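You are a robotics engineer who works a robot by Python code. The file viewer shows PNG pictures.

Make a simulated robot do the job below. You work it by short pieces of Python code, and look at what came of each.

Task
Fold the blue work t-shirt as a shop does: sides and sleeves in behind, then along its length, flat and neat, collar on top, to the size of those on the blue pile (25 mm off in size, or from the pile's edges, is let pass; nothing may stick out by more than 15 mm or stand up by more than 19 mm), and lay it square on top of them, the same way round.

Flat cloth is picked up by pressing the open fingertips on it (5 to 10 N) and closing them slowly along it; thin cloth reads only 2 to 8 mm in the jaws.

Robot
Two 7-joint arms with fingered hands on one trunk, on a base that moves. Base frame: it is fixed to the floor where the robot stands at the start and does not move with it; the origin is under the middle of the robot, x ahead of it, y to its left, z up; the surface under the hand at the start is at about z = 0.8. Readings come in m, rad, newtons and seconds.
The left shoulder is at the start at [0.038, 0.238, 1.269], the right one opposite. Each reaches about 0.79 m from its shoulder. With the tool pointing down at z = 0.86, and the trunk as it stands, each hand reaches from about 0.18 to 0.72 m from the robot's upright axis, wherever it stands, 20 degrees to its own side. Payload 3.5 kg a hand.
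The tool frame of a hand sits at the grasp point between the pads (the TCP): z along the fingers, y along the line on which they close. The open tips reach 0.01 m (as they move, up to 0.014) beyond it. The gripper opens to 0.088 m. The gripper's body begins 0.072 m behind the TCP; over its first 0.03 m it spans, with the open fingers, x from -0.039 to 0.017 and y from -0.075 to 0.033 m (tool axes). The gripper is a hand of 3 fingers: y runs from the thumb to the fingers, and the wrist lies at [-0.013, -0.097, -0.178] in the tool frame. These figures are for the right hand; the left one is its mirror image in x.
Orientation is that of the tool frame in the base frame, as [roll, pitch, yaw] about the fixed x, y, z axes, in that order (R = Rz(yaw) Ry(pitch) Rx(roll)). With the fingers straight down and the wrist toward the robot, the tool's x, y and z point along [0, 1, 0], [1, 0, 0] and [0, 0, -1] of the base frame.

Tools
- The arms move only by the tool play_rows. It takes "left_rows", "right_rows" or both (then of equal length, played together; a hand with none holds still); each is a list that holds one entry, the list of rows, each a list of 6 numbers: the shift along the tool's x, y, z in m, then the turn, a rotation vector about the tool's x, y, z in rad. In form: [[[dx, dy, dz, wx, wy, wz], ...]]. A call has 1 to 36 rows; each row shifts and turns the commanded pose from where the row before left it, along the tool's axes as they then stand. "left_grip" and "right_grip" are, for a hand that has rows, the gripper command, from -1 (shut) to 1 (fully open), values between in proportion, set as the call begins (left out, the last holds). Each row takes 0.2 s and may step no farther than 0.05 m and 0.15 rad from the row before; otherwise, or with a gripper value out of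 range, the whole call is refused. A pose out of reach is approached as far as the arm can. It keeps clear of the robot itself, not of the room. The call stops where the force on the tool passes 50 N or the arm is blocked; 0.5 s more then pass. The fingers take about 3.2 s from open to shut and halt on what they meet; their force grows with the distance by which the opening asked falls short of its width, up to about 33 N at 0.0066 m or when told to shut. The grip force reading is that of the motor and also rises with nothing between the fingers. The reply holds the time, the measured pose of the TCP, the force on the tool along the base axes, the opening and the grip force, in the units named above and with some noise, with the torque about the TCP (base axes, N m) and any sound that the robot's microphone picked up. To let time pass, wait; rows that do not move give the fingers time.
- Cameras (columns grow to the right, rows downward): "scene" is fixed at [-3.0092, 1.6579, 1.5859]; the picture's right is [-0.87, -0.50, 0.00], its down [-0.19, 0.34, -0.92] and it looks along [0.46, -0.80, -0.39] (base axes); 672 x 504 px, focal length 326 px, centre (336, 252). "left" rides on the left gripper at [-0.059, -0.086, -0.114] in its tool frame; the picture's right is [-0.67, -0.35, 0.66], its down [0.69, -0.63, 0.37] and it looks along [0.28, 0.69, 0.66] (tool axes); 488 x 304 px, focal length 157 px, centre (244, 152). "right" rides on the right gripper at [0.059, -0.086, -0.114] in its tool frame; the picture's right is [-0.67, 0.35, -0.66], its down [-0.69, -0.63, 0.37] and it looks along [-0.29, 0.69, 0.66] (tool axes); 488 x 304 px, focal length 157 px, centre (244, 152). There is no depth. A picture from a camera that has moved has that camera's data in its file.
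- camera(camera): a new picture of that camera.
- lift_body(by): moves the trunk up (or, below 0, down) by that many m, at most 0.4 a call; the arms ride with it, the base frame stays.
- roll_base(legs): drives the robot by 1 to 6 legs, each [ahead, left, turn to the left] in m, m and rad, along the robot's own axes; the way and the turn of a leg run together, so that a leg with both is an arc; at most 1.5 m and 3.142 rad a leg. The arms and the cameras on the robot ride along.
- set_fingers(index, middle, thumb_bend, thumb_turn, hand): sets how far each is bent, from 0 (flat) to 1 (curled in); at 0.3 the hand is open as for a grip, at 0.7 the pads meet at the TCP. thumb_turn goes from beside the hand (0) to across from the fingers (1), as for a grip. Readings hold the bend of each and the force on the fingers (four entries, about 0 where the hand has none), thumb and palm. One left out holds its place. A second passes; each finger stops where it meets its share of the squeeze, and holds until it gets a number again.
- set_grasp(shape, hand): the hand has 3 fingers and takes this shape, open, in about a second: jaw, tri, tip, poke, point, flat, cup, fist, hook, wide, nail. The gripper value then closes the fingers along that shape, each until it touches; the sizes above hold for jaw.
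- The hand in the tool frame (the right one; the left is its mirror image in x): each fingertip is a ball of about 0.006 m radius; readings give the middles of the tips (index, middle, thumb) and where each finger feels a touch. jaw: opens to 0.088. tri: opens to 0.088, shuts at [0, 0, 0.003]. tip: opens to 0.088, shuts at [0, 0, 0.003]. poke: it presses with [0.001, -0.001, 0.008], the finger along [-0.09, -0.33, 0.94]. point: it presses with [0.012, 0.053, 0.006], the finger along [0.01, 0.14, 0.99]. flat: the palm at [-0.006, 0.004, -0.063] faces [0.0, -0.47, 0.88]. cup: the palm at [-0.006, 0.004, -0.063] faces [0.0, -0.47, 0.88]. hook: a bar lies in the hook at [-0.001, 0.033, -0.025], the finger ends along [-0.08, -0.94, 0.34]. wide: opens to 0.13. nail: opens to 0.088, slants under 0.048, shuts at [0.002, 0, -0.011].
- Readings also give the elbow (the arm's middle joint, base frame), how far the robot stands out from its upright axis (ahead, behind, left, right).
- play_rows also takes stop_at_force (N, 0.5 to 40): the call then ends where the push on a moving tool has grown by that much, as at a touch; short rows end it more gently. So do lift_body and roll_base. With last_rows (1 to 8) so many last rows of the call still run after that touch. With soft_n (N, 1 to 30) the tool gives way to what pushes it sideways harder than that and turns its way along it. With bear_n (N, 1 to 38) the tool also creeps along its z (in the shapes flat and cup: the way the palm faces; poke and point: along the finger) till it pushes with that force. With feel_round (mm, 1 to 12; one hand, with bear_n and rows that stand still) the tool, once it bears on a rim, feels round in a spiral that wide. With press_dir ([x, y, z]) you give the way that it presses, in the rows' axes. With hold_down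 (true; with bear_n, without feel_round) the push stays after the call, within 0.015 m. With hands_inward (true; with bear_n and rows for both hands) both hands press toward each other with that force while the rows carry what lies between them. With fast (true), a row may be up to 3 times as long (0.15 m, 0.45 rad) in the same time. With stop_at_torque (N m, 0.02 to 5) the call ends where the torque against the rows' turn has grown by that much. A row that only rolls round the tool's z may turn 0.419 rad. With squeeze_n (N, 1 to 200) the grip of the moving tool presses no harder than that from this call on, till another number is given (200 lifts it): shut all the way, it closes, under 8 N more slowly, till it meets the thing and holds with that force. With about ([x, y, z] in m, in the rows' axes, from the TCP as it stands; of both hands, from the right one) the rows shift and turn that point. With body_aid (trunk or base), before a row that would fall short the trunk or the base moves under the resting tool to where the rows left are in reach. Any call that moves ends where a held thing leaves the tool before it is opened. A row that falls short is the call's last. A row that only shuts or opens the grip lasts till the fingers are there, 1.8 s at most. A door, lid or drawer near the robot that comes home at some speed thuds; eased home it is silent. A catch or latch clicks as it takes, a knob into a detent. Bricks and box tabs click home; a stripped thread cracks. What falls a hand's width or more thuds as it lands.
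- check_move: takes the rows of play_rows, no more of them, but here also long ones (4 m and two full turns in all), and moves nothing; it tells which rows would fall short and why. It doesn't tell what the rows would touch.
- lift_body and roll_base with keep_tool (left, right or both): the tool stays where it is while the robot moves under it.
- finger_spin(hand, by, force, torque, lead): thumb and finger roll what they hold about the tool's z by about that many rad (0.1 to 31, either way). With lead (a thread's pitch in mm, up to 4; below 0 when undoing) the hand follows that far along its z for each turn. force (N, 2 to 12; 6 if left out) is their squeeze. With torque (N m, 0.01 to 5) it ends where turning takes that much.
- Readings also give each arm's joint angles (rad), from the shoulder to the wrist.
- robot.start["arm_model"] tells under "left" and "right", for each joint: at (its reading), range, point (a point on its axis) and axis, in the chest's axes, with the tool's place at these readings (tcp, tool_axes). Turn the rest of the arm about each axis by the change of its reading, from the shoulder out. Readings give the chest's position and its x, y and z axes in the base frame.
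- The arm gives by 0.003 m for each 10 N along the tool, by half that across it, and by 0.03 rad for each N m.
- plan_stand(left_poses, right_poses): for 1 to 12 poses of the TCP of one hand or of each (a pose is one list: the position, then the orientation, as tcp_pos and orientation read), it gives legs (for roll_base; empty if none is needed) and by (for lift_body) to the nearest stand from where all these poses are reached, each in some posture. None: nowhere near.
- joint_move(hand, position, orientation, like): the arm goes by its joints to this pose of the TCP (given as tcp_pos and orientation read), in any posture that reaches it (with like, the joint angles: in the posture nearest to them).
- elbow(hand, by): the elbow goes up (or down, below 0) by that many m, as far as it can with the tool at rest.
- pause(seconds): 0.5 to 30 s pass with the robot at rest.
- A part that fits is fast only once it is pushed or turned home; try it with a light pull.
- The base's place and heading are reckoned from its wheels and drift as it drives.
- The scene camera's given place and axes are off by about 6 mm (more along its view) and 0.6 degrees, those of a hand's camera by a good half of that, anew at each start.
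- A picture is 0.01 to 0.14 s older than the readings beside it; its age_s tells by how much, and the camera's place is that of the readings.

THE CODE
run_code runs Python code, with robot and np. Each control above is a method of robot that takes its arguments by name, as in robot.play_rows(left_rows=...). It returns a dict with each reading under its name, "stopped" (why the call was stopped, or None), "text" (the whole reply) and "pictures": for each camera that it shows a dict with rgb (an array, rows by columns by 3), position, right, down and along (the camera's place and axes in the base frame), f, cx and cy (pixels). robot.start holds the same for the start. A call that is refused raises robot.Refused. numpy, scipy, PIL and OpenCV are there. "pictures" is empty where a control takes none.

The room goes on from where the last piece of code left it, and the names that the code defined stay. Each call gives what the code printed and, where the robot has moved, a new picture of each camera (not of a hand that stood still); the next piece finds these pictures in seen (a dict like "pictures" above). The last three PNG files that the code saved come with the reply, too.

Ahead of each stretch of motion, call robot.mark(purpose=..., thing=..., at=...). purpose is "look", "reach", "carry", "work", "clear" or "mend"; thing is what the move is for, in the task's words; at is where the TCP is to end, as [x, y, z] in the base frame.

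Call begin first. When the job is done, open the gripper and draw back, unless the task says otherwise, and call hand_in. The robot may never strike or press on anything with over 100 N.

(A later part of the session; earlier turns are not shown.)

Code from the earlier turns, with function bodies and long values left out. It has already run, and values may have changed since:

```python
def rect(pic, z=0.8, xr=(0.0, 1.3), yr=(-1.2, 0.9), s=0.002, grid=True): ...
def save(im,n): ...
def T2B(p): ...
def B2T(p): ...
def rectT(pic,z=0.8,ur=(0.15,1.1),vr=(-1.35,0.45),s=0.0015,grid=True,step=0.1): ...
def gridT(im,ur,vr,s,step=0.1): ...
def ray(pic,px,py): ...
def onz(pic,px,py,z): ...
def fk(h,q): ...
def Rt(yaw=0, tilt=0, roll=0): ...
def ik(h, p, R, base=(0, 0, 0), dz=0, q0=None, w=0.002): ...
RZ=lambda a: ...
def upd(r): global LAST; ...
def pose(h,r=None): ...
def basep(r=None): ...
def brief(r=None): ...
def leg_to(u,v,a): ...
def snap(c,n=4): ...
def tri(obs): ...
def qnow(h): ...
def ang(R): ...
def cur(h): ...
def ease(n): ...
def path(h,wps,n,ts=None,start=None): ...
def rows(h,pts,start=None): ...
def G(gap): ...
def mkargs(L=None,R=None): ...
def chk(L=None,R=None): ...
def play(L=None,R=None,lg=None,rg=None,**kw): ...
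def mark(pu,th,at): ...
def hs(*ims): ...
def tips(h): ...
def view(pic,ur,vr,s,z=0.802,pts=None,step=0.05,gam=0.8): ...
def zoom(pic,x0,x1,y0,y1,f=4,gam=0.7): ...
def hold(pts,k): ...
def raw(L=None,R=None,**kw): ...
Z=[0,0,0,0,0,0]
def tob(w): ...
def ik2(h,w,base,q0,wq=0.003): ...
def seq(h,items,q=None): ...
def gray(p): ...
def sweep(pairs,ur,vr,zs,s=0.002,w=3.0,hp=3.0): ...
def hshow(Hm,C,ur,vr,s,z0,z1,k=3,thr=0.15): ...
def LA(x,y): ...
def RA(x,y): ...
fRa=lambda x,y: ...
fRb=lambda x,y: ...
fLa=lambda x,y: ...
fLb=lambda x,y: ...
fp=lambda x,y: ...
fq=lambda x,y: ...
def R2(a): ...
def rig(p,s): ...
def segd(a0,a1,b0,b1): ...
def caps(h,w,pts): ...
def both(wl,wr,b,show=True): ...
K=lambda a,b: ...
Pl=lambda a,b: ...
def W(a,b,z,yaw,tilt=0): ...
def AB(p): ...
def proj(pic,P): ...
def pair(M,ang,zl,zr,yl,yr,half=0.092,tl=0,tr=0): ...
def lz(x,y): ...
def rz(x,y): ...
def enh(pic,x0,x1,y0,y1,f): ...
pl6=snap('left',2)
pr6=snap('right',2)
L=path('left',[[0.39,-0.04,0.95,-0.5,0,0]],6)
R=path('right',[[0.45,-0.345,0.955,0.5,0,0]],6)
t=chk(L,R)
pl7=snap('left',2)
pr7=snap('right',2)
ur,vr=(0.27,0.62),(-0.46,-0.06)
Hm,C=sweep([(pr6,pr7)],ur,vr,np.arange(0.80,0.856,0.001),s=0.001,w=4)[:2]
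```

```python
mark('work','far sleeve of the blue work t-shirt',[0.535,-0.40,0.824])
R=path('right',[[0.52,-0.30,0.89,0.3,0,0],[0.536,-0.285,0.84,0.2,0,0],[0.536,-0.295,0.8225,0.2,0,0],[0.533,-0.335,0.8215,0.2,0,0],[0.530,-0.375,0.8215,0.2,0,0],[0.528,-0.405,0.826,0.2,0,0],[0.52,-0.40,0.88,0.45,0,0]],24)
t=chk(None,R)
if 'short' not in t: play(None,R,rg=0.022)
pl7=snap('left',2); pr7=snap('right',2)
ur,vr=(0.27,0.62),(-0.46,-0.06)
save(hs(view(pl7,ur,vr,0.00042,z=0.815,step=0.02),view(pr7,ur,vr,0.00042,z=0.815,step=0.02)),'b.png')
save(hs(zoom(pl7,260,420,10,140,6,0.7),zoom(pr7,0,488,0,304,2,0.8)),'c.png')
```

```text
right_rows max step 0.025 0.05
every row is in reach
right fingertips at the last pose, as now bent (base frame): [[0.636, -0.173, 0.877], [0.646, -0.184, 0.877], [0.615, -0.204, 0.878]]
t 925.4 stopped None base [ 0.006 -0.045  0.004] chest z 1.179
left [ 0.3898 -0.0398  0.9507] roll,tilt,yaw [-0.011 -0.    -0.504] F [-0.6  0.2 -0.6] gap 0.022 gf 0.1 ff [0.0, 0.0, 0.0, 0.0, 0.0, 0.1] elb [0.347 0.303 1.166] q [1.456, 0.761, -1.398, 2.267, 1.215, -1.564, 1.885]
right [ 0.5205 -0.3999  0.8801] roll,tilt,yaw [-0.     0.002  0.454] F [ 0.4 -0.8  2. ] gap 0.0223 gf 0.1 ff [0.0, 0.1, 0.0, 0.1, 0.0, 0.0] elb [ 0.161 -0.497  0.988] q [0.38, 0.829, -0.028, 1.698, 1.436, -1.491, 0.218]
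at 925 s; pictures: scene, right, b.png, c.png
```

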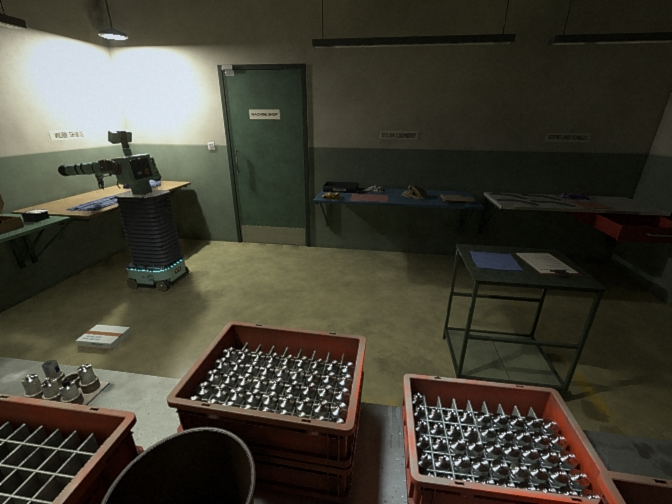

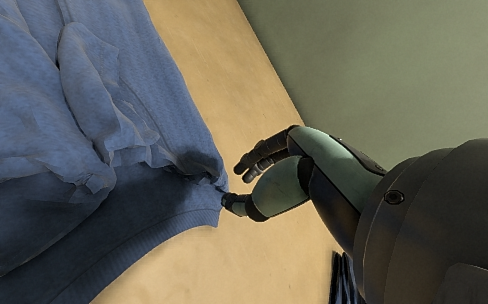

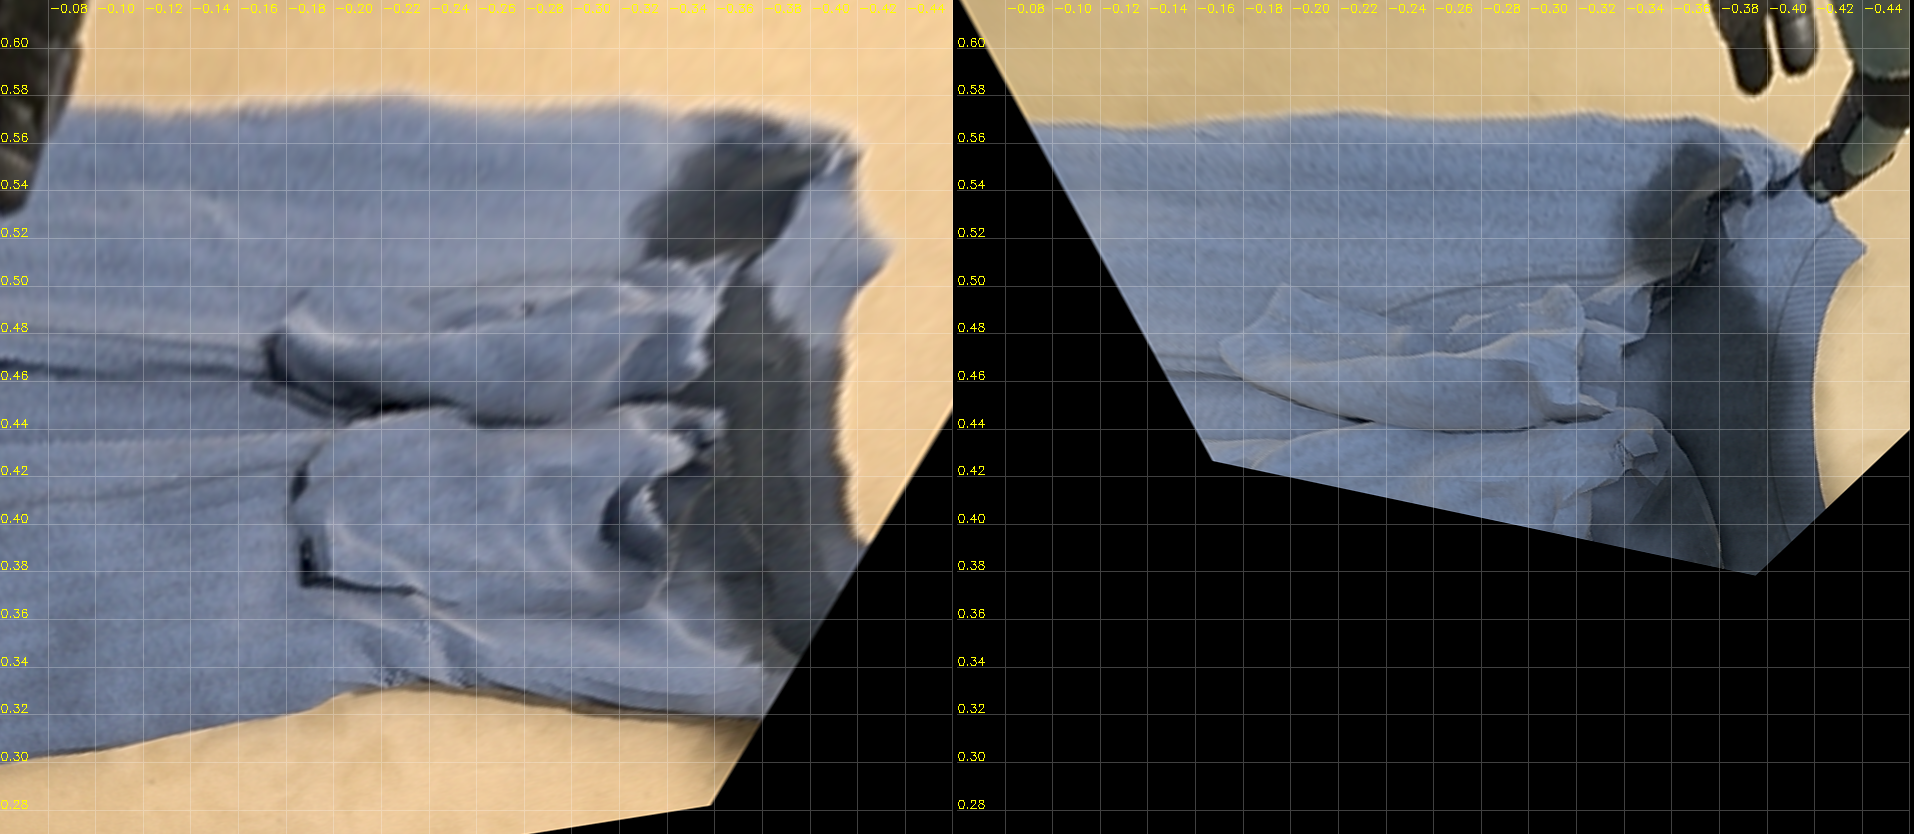

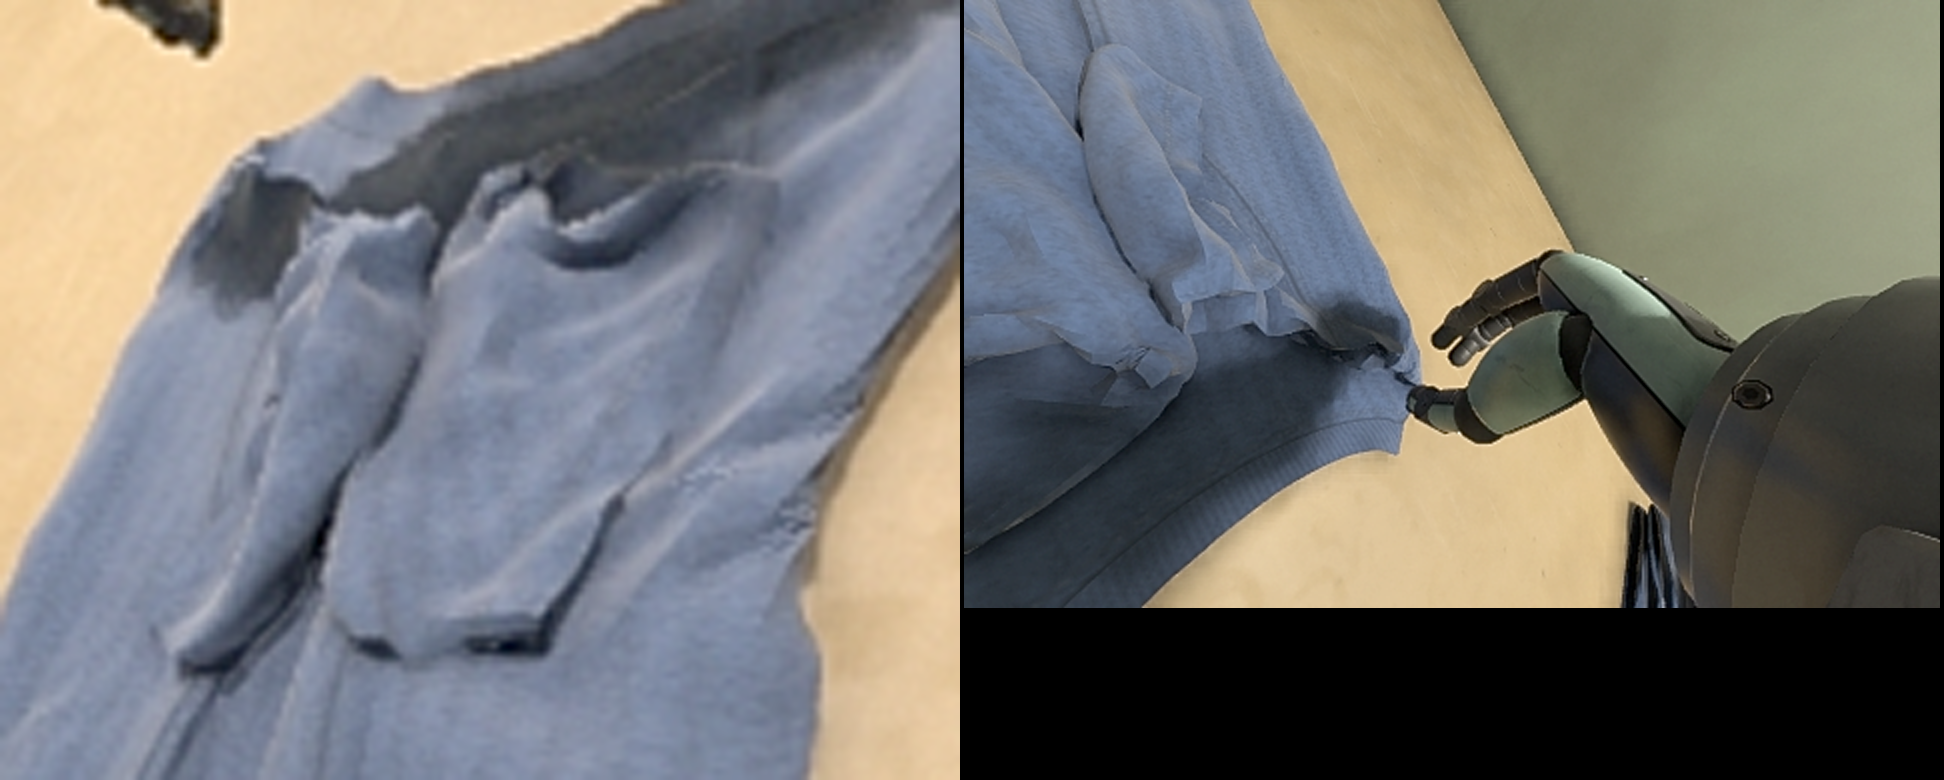

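```python
mark('work','far sleeve of the blue work t-shirt',[0.365,-0.285,0.832])
R=path('right',[[0.522,-0.33,0.875,1.0,0,0],[0.524,-0.278,0.85,1.4,0,0],[0.522,-0.275,0.8215,1.4,0,0],[0.49,-0.276,0.8215,1.4,0,0],[0.45,-0.278,0.826,1.4,0,0],[0.41,-0.281,0.830,1.4,0,0],[0.365,-0.285,0.832,1.4,0,0],[0.355,-0.29,0.86,1.3,0,0],[0.40,-0.32,0.94,0.7,0,0]],34)
t=chk(None,R)
if 'short' not in t: play(None,R,rg=0.045)
pl7=snap('left',2); pr7=snap('right',2)
ur,vr=(0.27,0.62),(-0.46,-0.06)
save(hs(view(pl7,ur,vr,0.00042,z=0.815,step=0.02),view(pr7,ur,vr,0.00042,z=0.815,step=0.02)),'b.png')
save(hs(zoom(pl7,260,420,10,140,6,0.7),zoom(pr7,0,488,0,304,2,0.8)),'c.png')
```

```text
right_rows max step 0.026 0.114
every row is in reach
right fingertips at the last pose, as now bent (base frame): [[0.491, -0.14, 0.936], [0.503, -0.147, 0.936], [0.478, -0.173, 0.938]]
t 932.7 stopped None base [ 0.006 -0.045  0.004] chest z 1.1794
left [ 0.3892 -0.0394  0.9511] roll,tilt,yaw [-0.011 -0.    -0.504] F [-1.  -0.1  0.7] gap 0.022 gf 0.1 ff [0.0, 0.1, 0.0, 0.0, 0.1, 0.0] elb [0.347 0.304 1.167] q [1.456, 0.761, -1.398, 2.267, 1.215, -1.562, 1.885]
right [ 0.3999 -0.3198  0.9405] roll,tilt,yaw [-0.     0.004  0.698] F [-0.3  0.2  2.5] gap 0.0435 gf 0.0 ff [0.0, 0.0, 0.0, 0.0, 0.1, 0.0] elb [ 0.105 -0.536  1.015] q [0.178, 0.997, 0.019, 2.258, 1.644, -1.597, 0.447]
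at 933 s; pictures: scene, right, b.png, c.png
```

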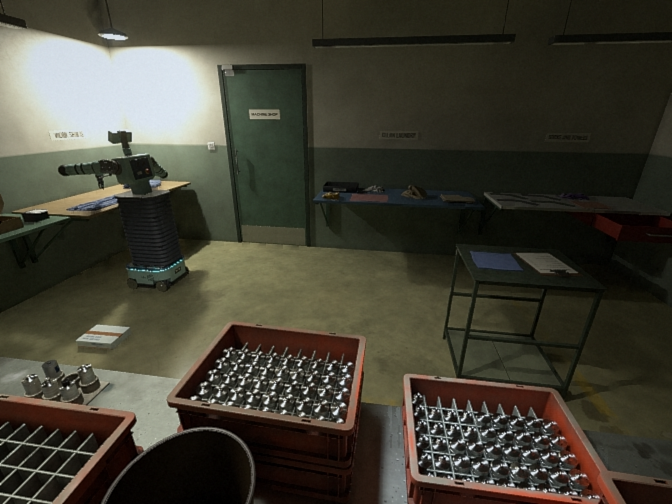

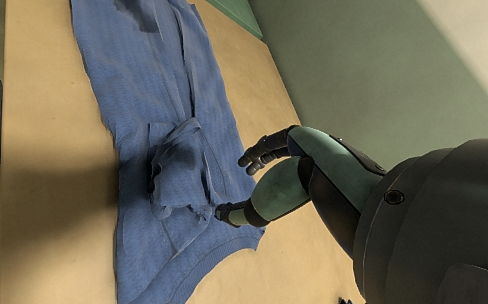

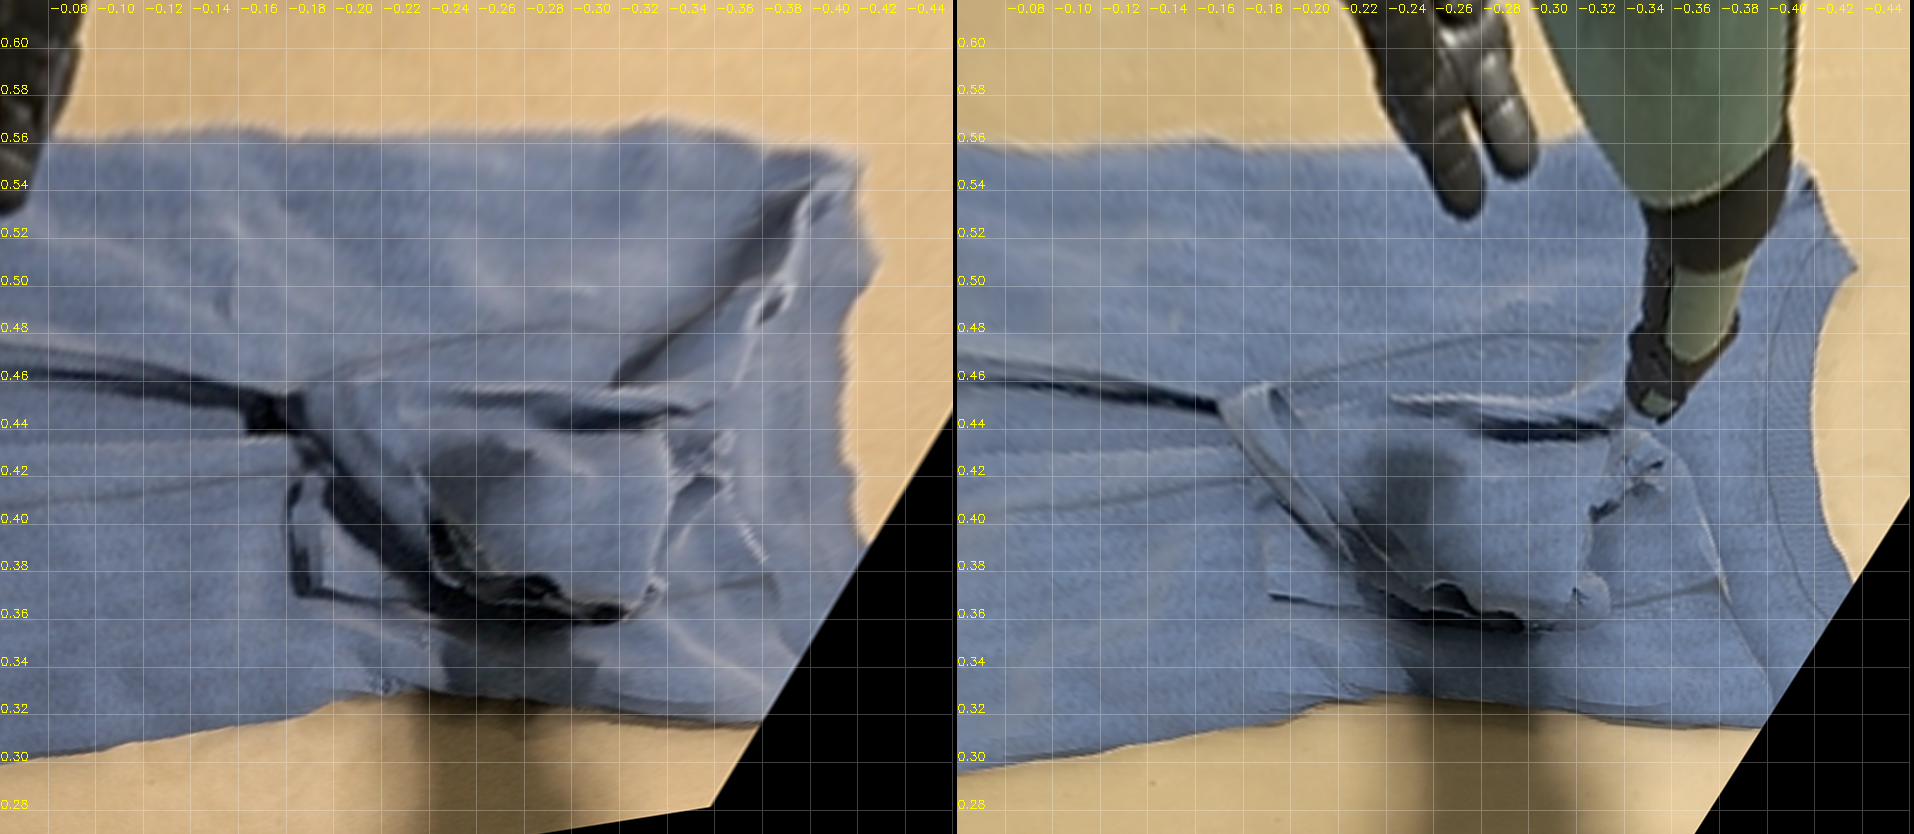

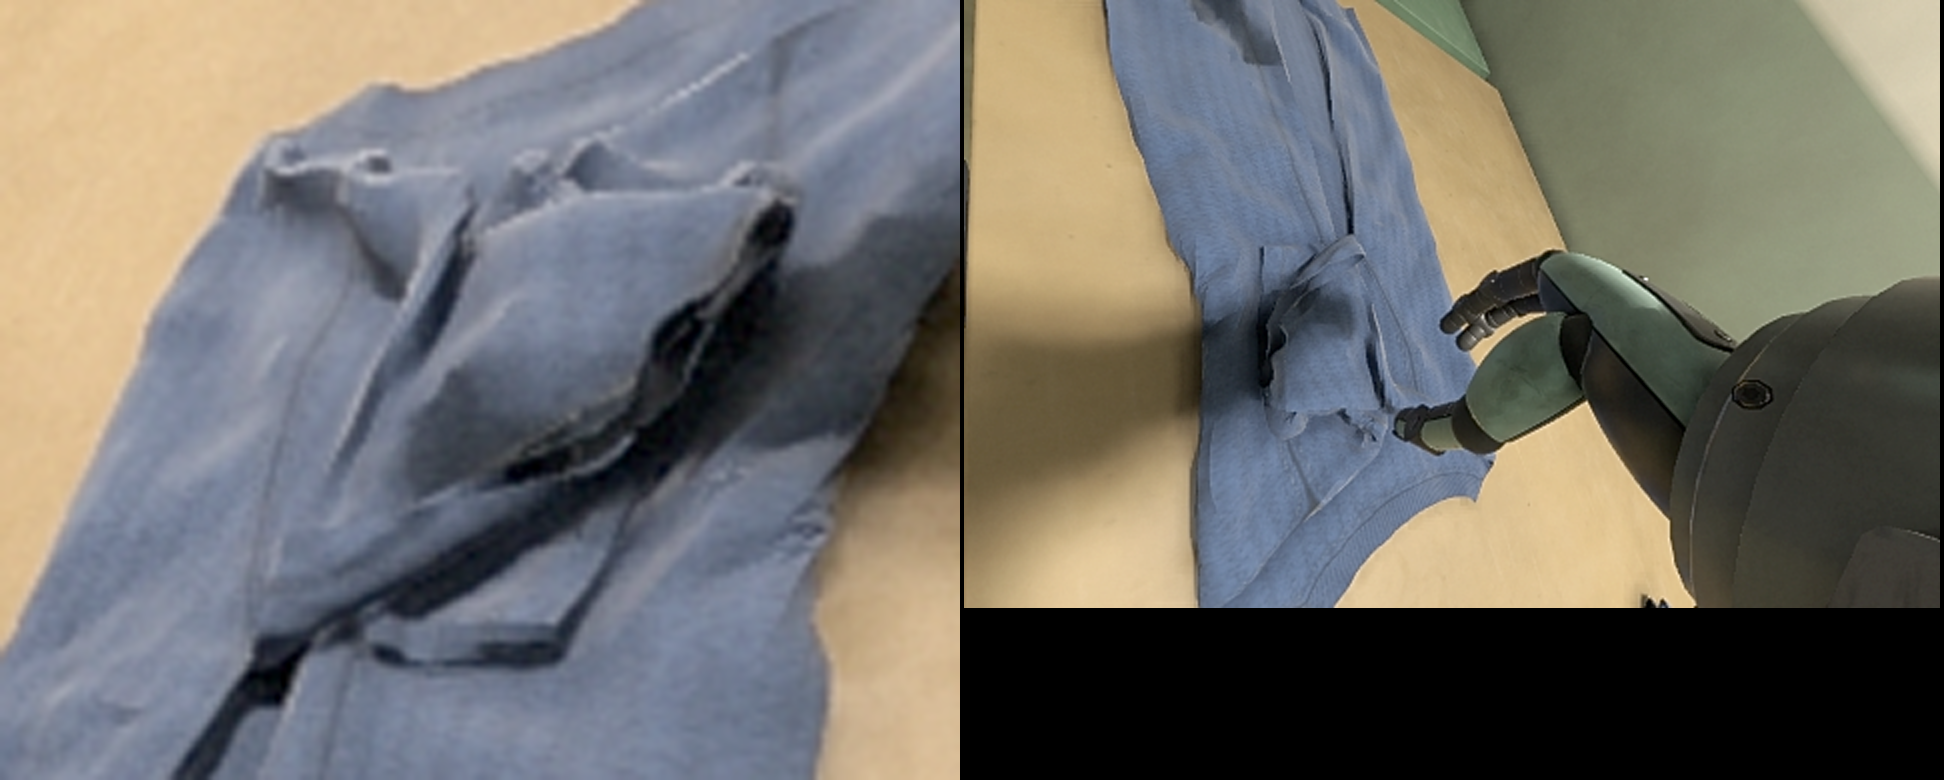

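```python
mark('work','sides of the blue work t-shirt',[0.535,-0.25,0.816])
L=path('left',[[0.36,-0.16,0.90,-1.0,0,0],[0.347,-0.232,0.85,-1.35,0,0],[0.347,-0.235,0.8165,-1.35,0,0]],13)
R=path('right',[[0.46,-0.29,0.90,1.1,0,0],[0.493,-0.25,0.85,1.4,0,0],[0.495,-0.245,0.8185,1.4,0,0]],13)
t=chk(L,R)
print(both([0.347,-0.235,0.8165,-1.35,0,0],[0.495,-0.245,0.8185,1.4,0,0],(0.006,-0.045,0)))
```

```text
left_rows max step 0.028 0.123
right_rows max step 0.019 0.101
every row is in reach
left fingertips at the last pose, as now bent (base frame): [[0.413, -0.114, 0.811], [0.426, -0.106, 0.812], [0.397, -0.081, 0.813]]
right fingertips at the last pose, as now bent (base frame): [[0.539, -0.027, 0.814], [0.552, -0.025, 0.814], [0.554, -0.083, 0.815]]
[ 0.35 -0.24  0.82 -1.35  0.    0.  ] [ 0.5  -0.24  0.82  1.4   0.    0.  ] (0.006, -0.045, 0) err 0 0 clear 58 elbow q 1.50 1.48
(np.float64(7.590953951761535e-08), np.float64(9.26690874344245e-08), np.float64(0.058396344018990236))
at 933 s; pictures: scene
```

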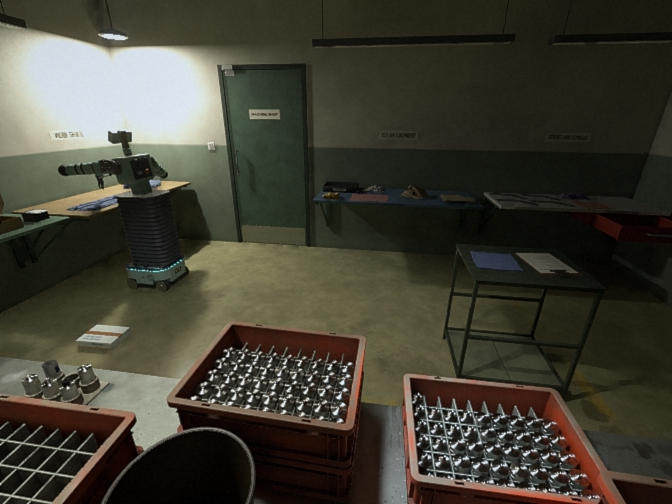

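```python
play(L,R,lg=0.05,rg=0.05)
raw([[0,0,.001,0,0,0]]*2+[Z]*3,None,bear_n=5.5)
c=cur('left')
R=path('right',[[0.495,-0.245,0.8155,1.4,0,0]],2)
play(None,R)
pl7=snap('left',1); pr7=snap('right',1)
L=path('left',[[0.327,-0.235,c[2]-0.0008,-1.35,0,0]],8)
R=path('right',[[0.535,-0.245,0.8155,1.4,0,0]],8)
play(L,R)
pl8=snap('left',2); pr8=snap('right',2)
ur,vr=(0.27,0.62),(-0.46,-0.06)
save(hs(view(pl8,ur,vr,0.00042,z=0.812,step=0.02),view(pr8,ur,vr,0.00042,z=0.812,step=0.02)),'b.png')
save(hs(zoom(pl8,0,488,0,304,2,0.8),zoom(pr8,0,488,0,304,2,0.8)),'c.png')
```

```text
t 935.8 stopped None base [ 0.006 -0.045  0.004] chest z 1.1795
left [ 0.3468 -0.2347  0.8161] roll,tilt,yaw [ 0.007 -0.004 -1.351] F [-1.7 -0.6  2.7] gap 0.0496 gf 0.0 ff [0.1, 0.0, 0.0, 0.0, 0.0, 0.1] elb [0.343 0.139 1.078] q [1.356, 0.143, -1.56, 1.52, 1.117, -0.852, 0.745]
right [ 0.4941 -0.2441  0.8185] roll,tilt,yaw [ 0.003 -0.004  1.403] F [1.8 0.4 2.7] gap 0.0493 gf 0.0 ff [0.1, 0.1, 0.0, 0.0, 0.0, 0.1] elb [ 0.217 -0.432  0.967] q [0.571, 0.613, -0.312, 1.504, 1.772, -1.688, -0.49]
t 936.9 stopped None base [ 0.006 -0.045  0.004] chest z 1.1795
left [ 0.3477 -0.2347  0.8153] roll,tilt,yaw [ 0.007 -0.    -1.349] F [-1.9  1.2  6.1] gap 0.0502 gf 0.1 ff [0.0, 0.1, 0.0, 0.0, 0.0, 0.0] elb [0.342 0.139 1.077] q [1.353, 0.143, -1.56, 1.517, 1.112, -0.846, 0.742]
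right [ 0.494  -0.2449  0.8178] roll,tilt,yaw [ 0.003 -0.004  1.401] F [ 1.2 -2.3  1.8] gap 0.0493 gf 0.2 ff [0.0, 0.0, 0.0, 0.0, 0.1, 0.0] elb [ 0.217 -0.432  0.967] q [0.569, 0.613, -0.311, 1.501, 1.772, -1.688, -0.494]
t 937.6 stopped None base [ 0.006 -0.045  0.004] chest z 1.1795
left [ 0.3474 -0.2347  0.8154] roll,tilt,yaw [ 0.007  0.    -1.351] F [-2.5  1.2  6.2] gap 0.0502 gf 0.0 ff [0.1, 0.0, 0.0, 0.0, 0.1, 0.1] elb [0.342 0.139 1.077] q [1.353, 0.143, -1.56, 1.517, 1.112, -0.846, 0.742]
right [ 0.4952 -0.2444  0.8157] roll,tilt,yaw [ 0.003 -0.004  1.401] F [-0.1 -0.7  2.6] gap 0.0493 gf 0.1 ff [0.0, 0.1, 0.1, 0.0, 0.0, 0.0] elb [ 0.218 -0.43   0.966] q [0.572, 0.609, -0.312, 1.491, 1.766, -1.684, -0.501]
t 939.7 stopped None base [ 0.006 -0.045  0.004] chest z 1.1795
left [ 0.3286 -0.2347  0.8149] roll,tilt,yaw [ 0.004  0.002 -1.344] F [2.3 0.1 5.5] gap 0.0508 gf 0.0 ff [0.0, 0.1, 0.0, 0.1, 0.0, 0.0] elb [0.339 0.14  1.07 ] q [1.33, 0.14, -1.56, 1.578, 1.052, -0.899, 0.833]
right [ 0.5352 -0.2456  0.8165] roll,tilt,yaw [-0.002  0.009  1.403] F [0.3 0.1 2.5] gap 0.0502 gf 0.0 ff [0.0, 0.1, 0.0, 0.1, 0.1, 0.0] elb [ 0.25  -0.412  0.98 ] q [0.689, 0.564, -0.309, 1.283, 1.777, -1.681, -0.602]
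at 940 s; pictures: scene, right, left, b.png, c.png
```

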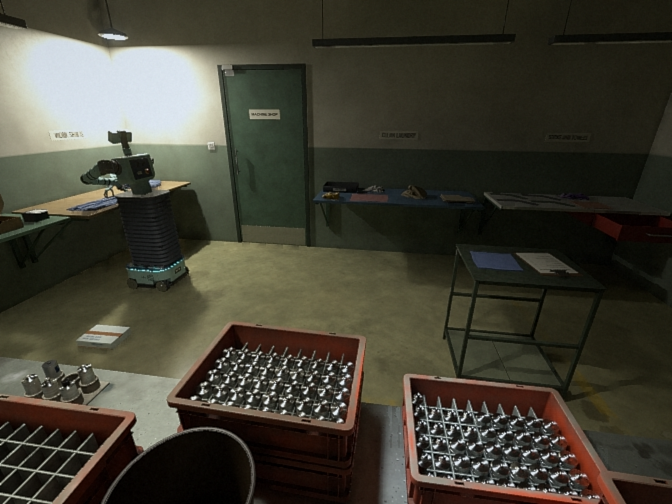

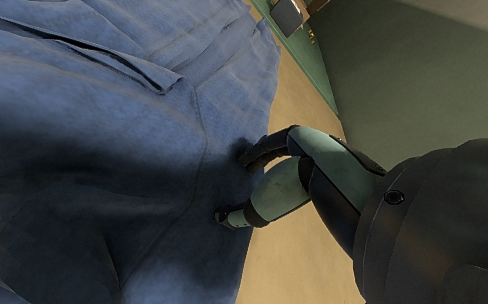

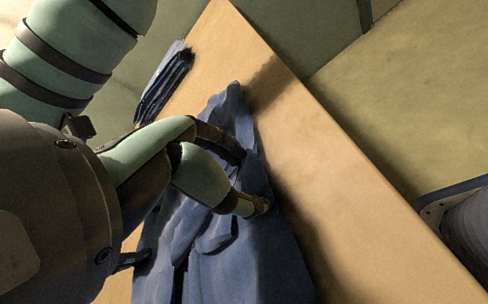

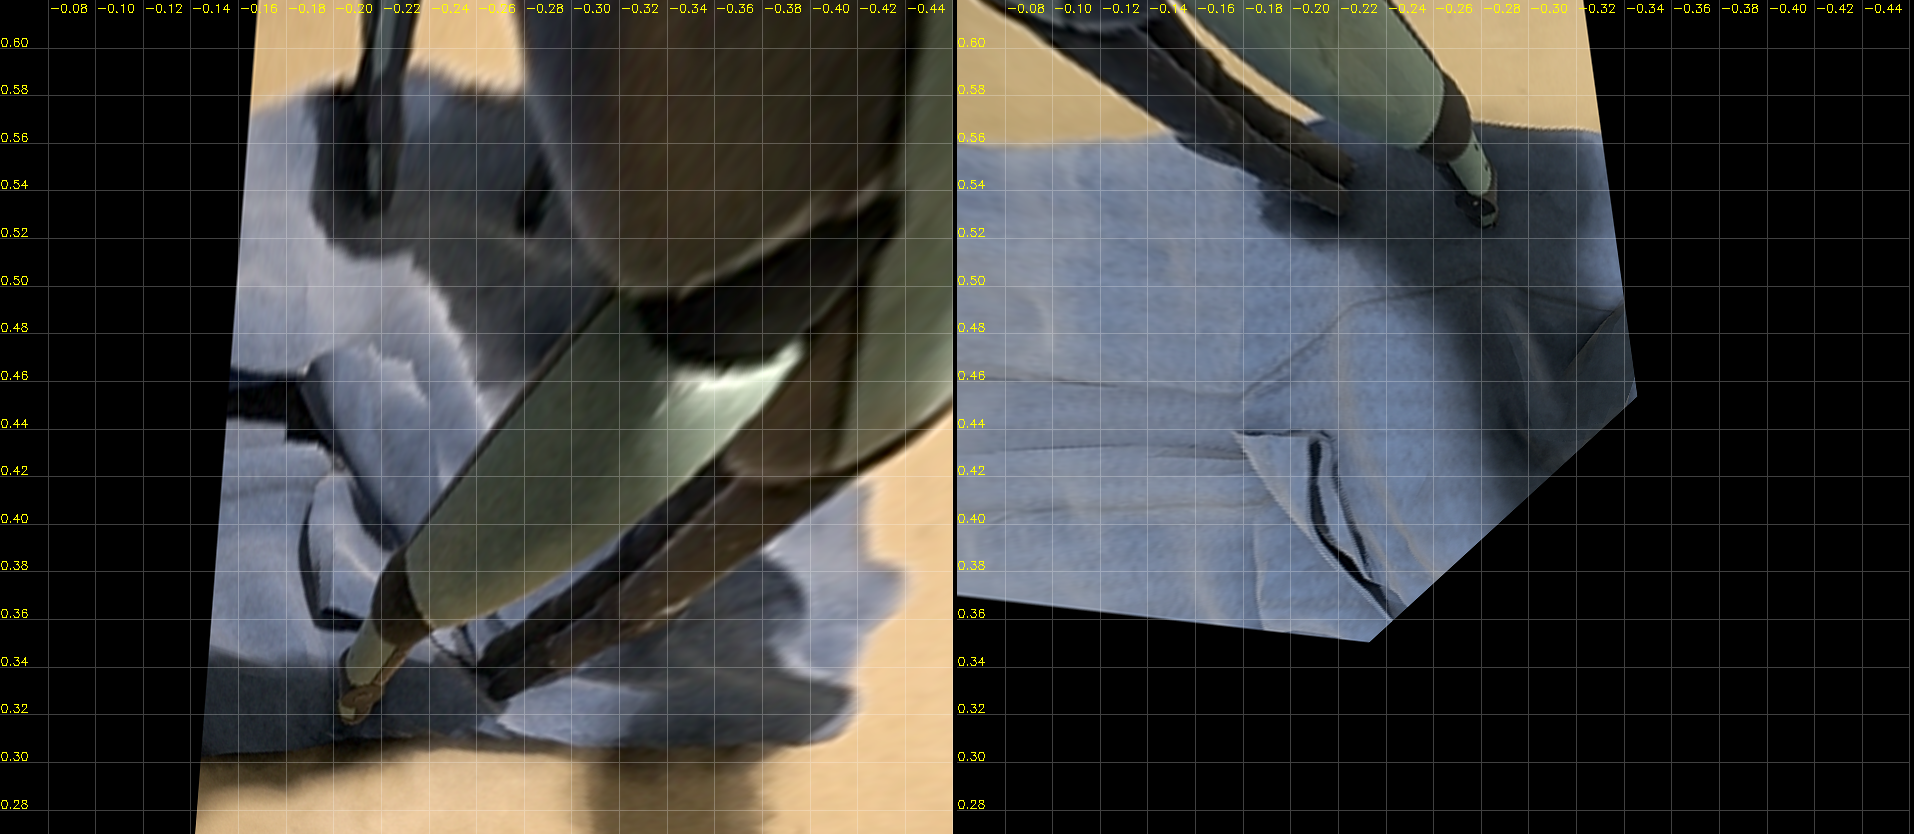

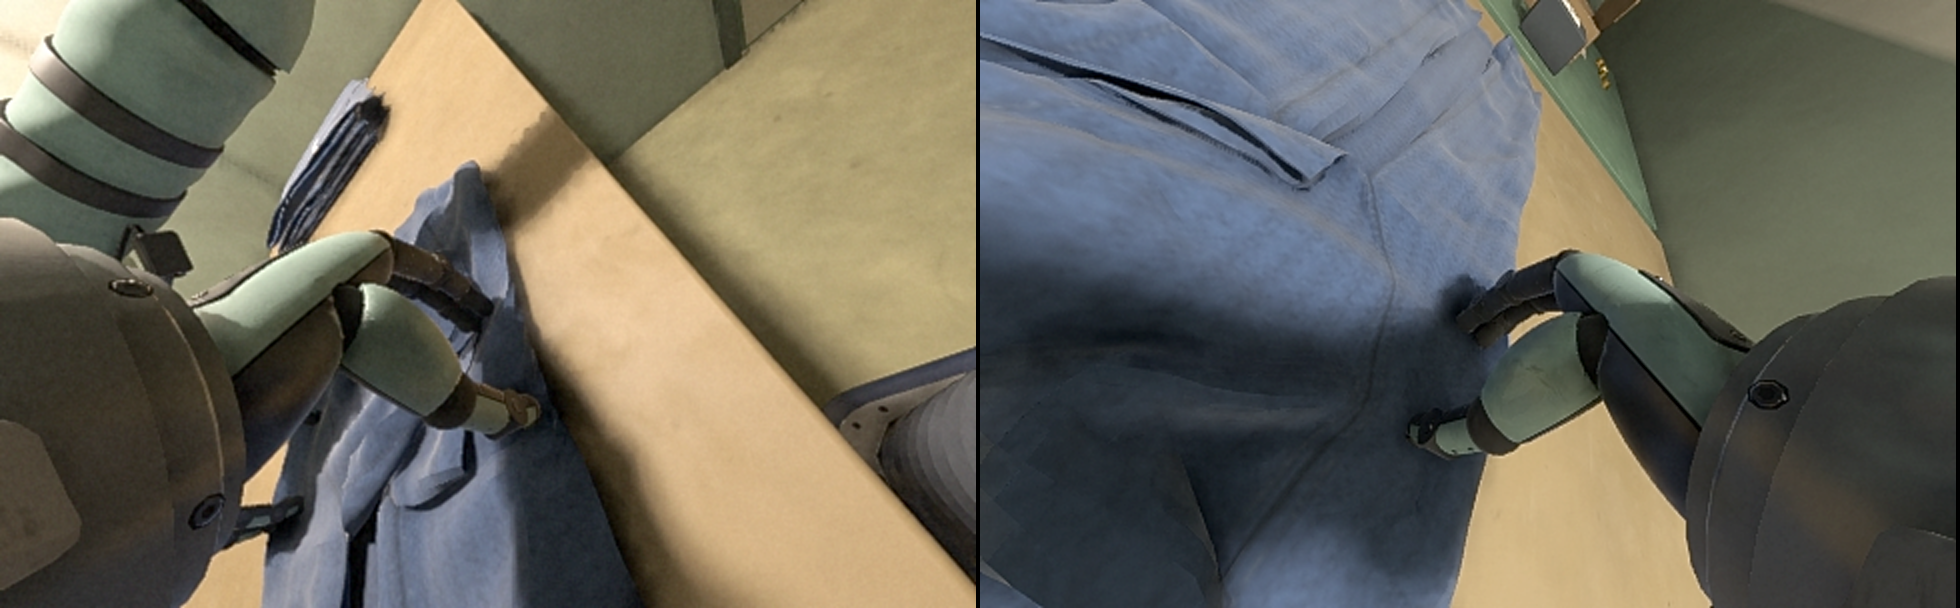

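```python
mark('clear','blue work t-shirt',[0.45,-0.33,0.95])
L=path('left',[[0.327,-0.233,0.85,-1.3,0,0],[0.36,-0.14,0.91,-0.95,0,0],[0.39,-0.04,0.95,-0.6,0,0]],11)
R=path('right',[[0.536,-0.246,0.85,1.35,0,0],[0.49,-0.29,0.92,0.95,0,0],[0.44,-0.31,0.97,0.55,0,0]],11)
t=chk(L,R)
if 'short' not in t: play(L,R,lg=0.03,rg=0.03)
pl7=snap('left',2); pr7=snap('right',2)
R=path('right',[[0.43,-0.35,0.925,0.55,0,0]],3)
play(None,R)
pr8=snap('right',2)
ur,vr=(0.28,0.60),(-0.46,-0.10)
Hm,C=sweep([(pr7,pr8)],ur,vr,np.arange(0.80,0.856,0.001),s=0.001,w=4)[:2]
save(hshow(Hm,C,ur,vr,0.001,0.8,0.85,k=4),'a.png')
save(hs(view(pl7,ur,vr,0.00038,z=0.815,step=0.02),view(pr8,ur,vr,0.00038,z=0.815,step=0.02)),'b.png')
save(hs(zoom(pl7,260,420,10,140,6,0.7),zoom(pr8,0,488,0,304,2,0.8)),'c.png')
```

```text
left_rows max step 0.036 0.106
right_rows max step 0.027 0.121
every row is in reach
left fingertips at the last pose, as now bent (base frame): [[0.408, 0.087, 0.944], [0.412, 0.101, 0.944], [0.348, 0.108, 0.945]]
right fingertips at the last pose, as now bent (base frame): [[0.536, -0.106, 0.965], [0.547, -0.115, 0.966], [0.501, -0.158, 0.966]]
t 942.7 stopped None base [ 0.006 -0.045  0.004] chest z 1.1791
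left [ 0.3907 -0.0401  0.9486] roll,tilt,yaw [-0.005 -0.007 -0.607] F [ 0.   1.5 -0.1] gap 0.0299 gf 0.1 ff [0.1, 0.0, 0.0, 0.0, 0.1, 0.0] elb [0.343 0.311 1.163] q [1.435, 0.78, -1.384, 2.251, 1.203, -1.471, 1.721]
right [ 0.4396 -0.3088  0.9695] roll,tilt,yaw [-0.004 -0.     0.548] F [ 1.5 -0.8  0.8] gap 0.029 gf 0.1 ff [0.0, 0.0, 0.0, 0.0, 0.0, 0.0] elb [ 0.155 -0.533  1.034] q [0.386, 1.028, -0.098, 2.204, 1.6, -1.662, 0.709]
t 943.7 stopped None base [ 0.006 -0.045  0.004] chest z 1.1792
left [ 0.3902 -0.0409  0.9483] roll,tilt,yaw [-0.003 -0.007 -0.607] F [ 0.1  1.7 -0.4] gap 0.0299 gf 0.1 ff [0.0, 0.0, 0.1, 0.0, 0.0, 0.0] elb [0.344 0.31  1.163] q [1.435, 0.778, -1.384, 2.25, 1.203, -1.473, 1.721]
right [ 0.4301 -0.3509  0.9245] roll,tilt,yaw [0.    0.002 0.548] F [ 1.3 -0.4  1.7] gap 0.029 gf 0.1 ff [0.0, 0.1, 0.0, 0.0, 0.0, 0.0] elb [ 0.108 -0.532  1.009] q [0.187, 0.972, 0.017, 2.143, 1.545, -1.56, 0.464]
at 944 s; pictures: scene, right, left, a.png, b.png, c.png
```

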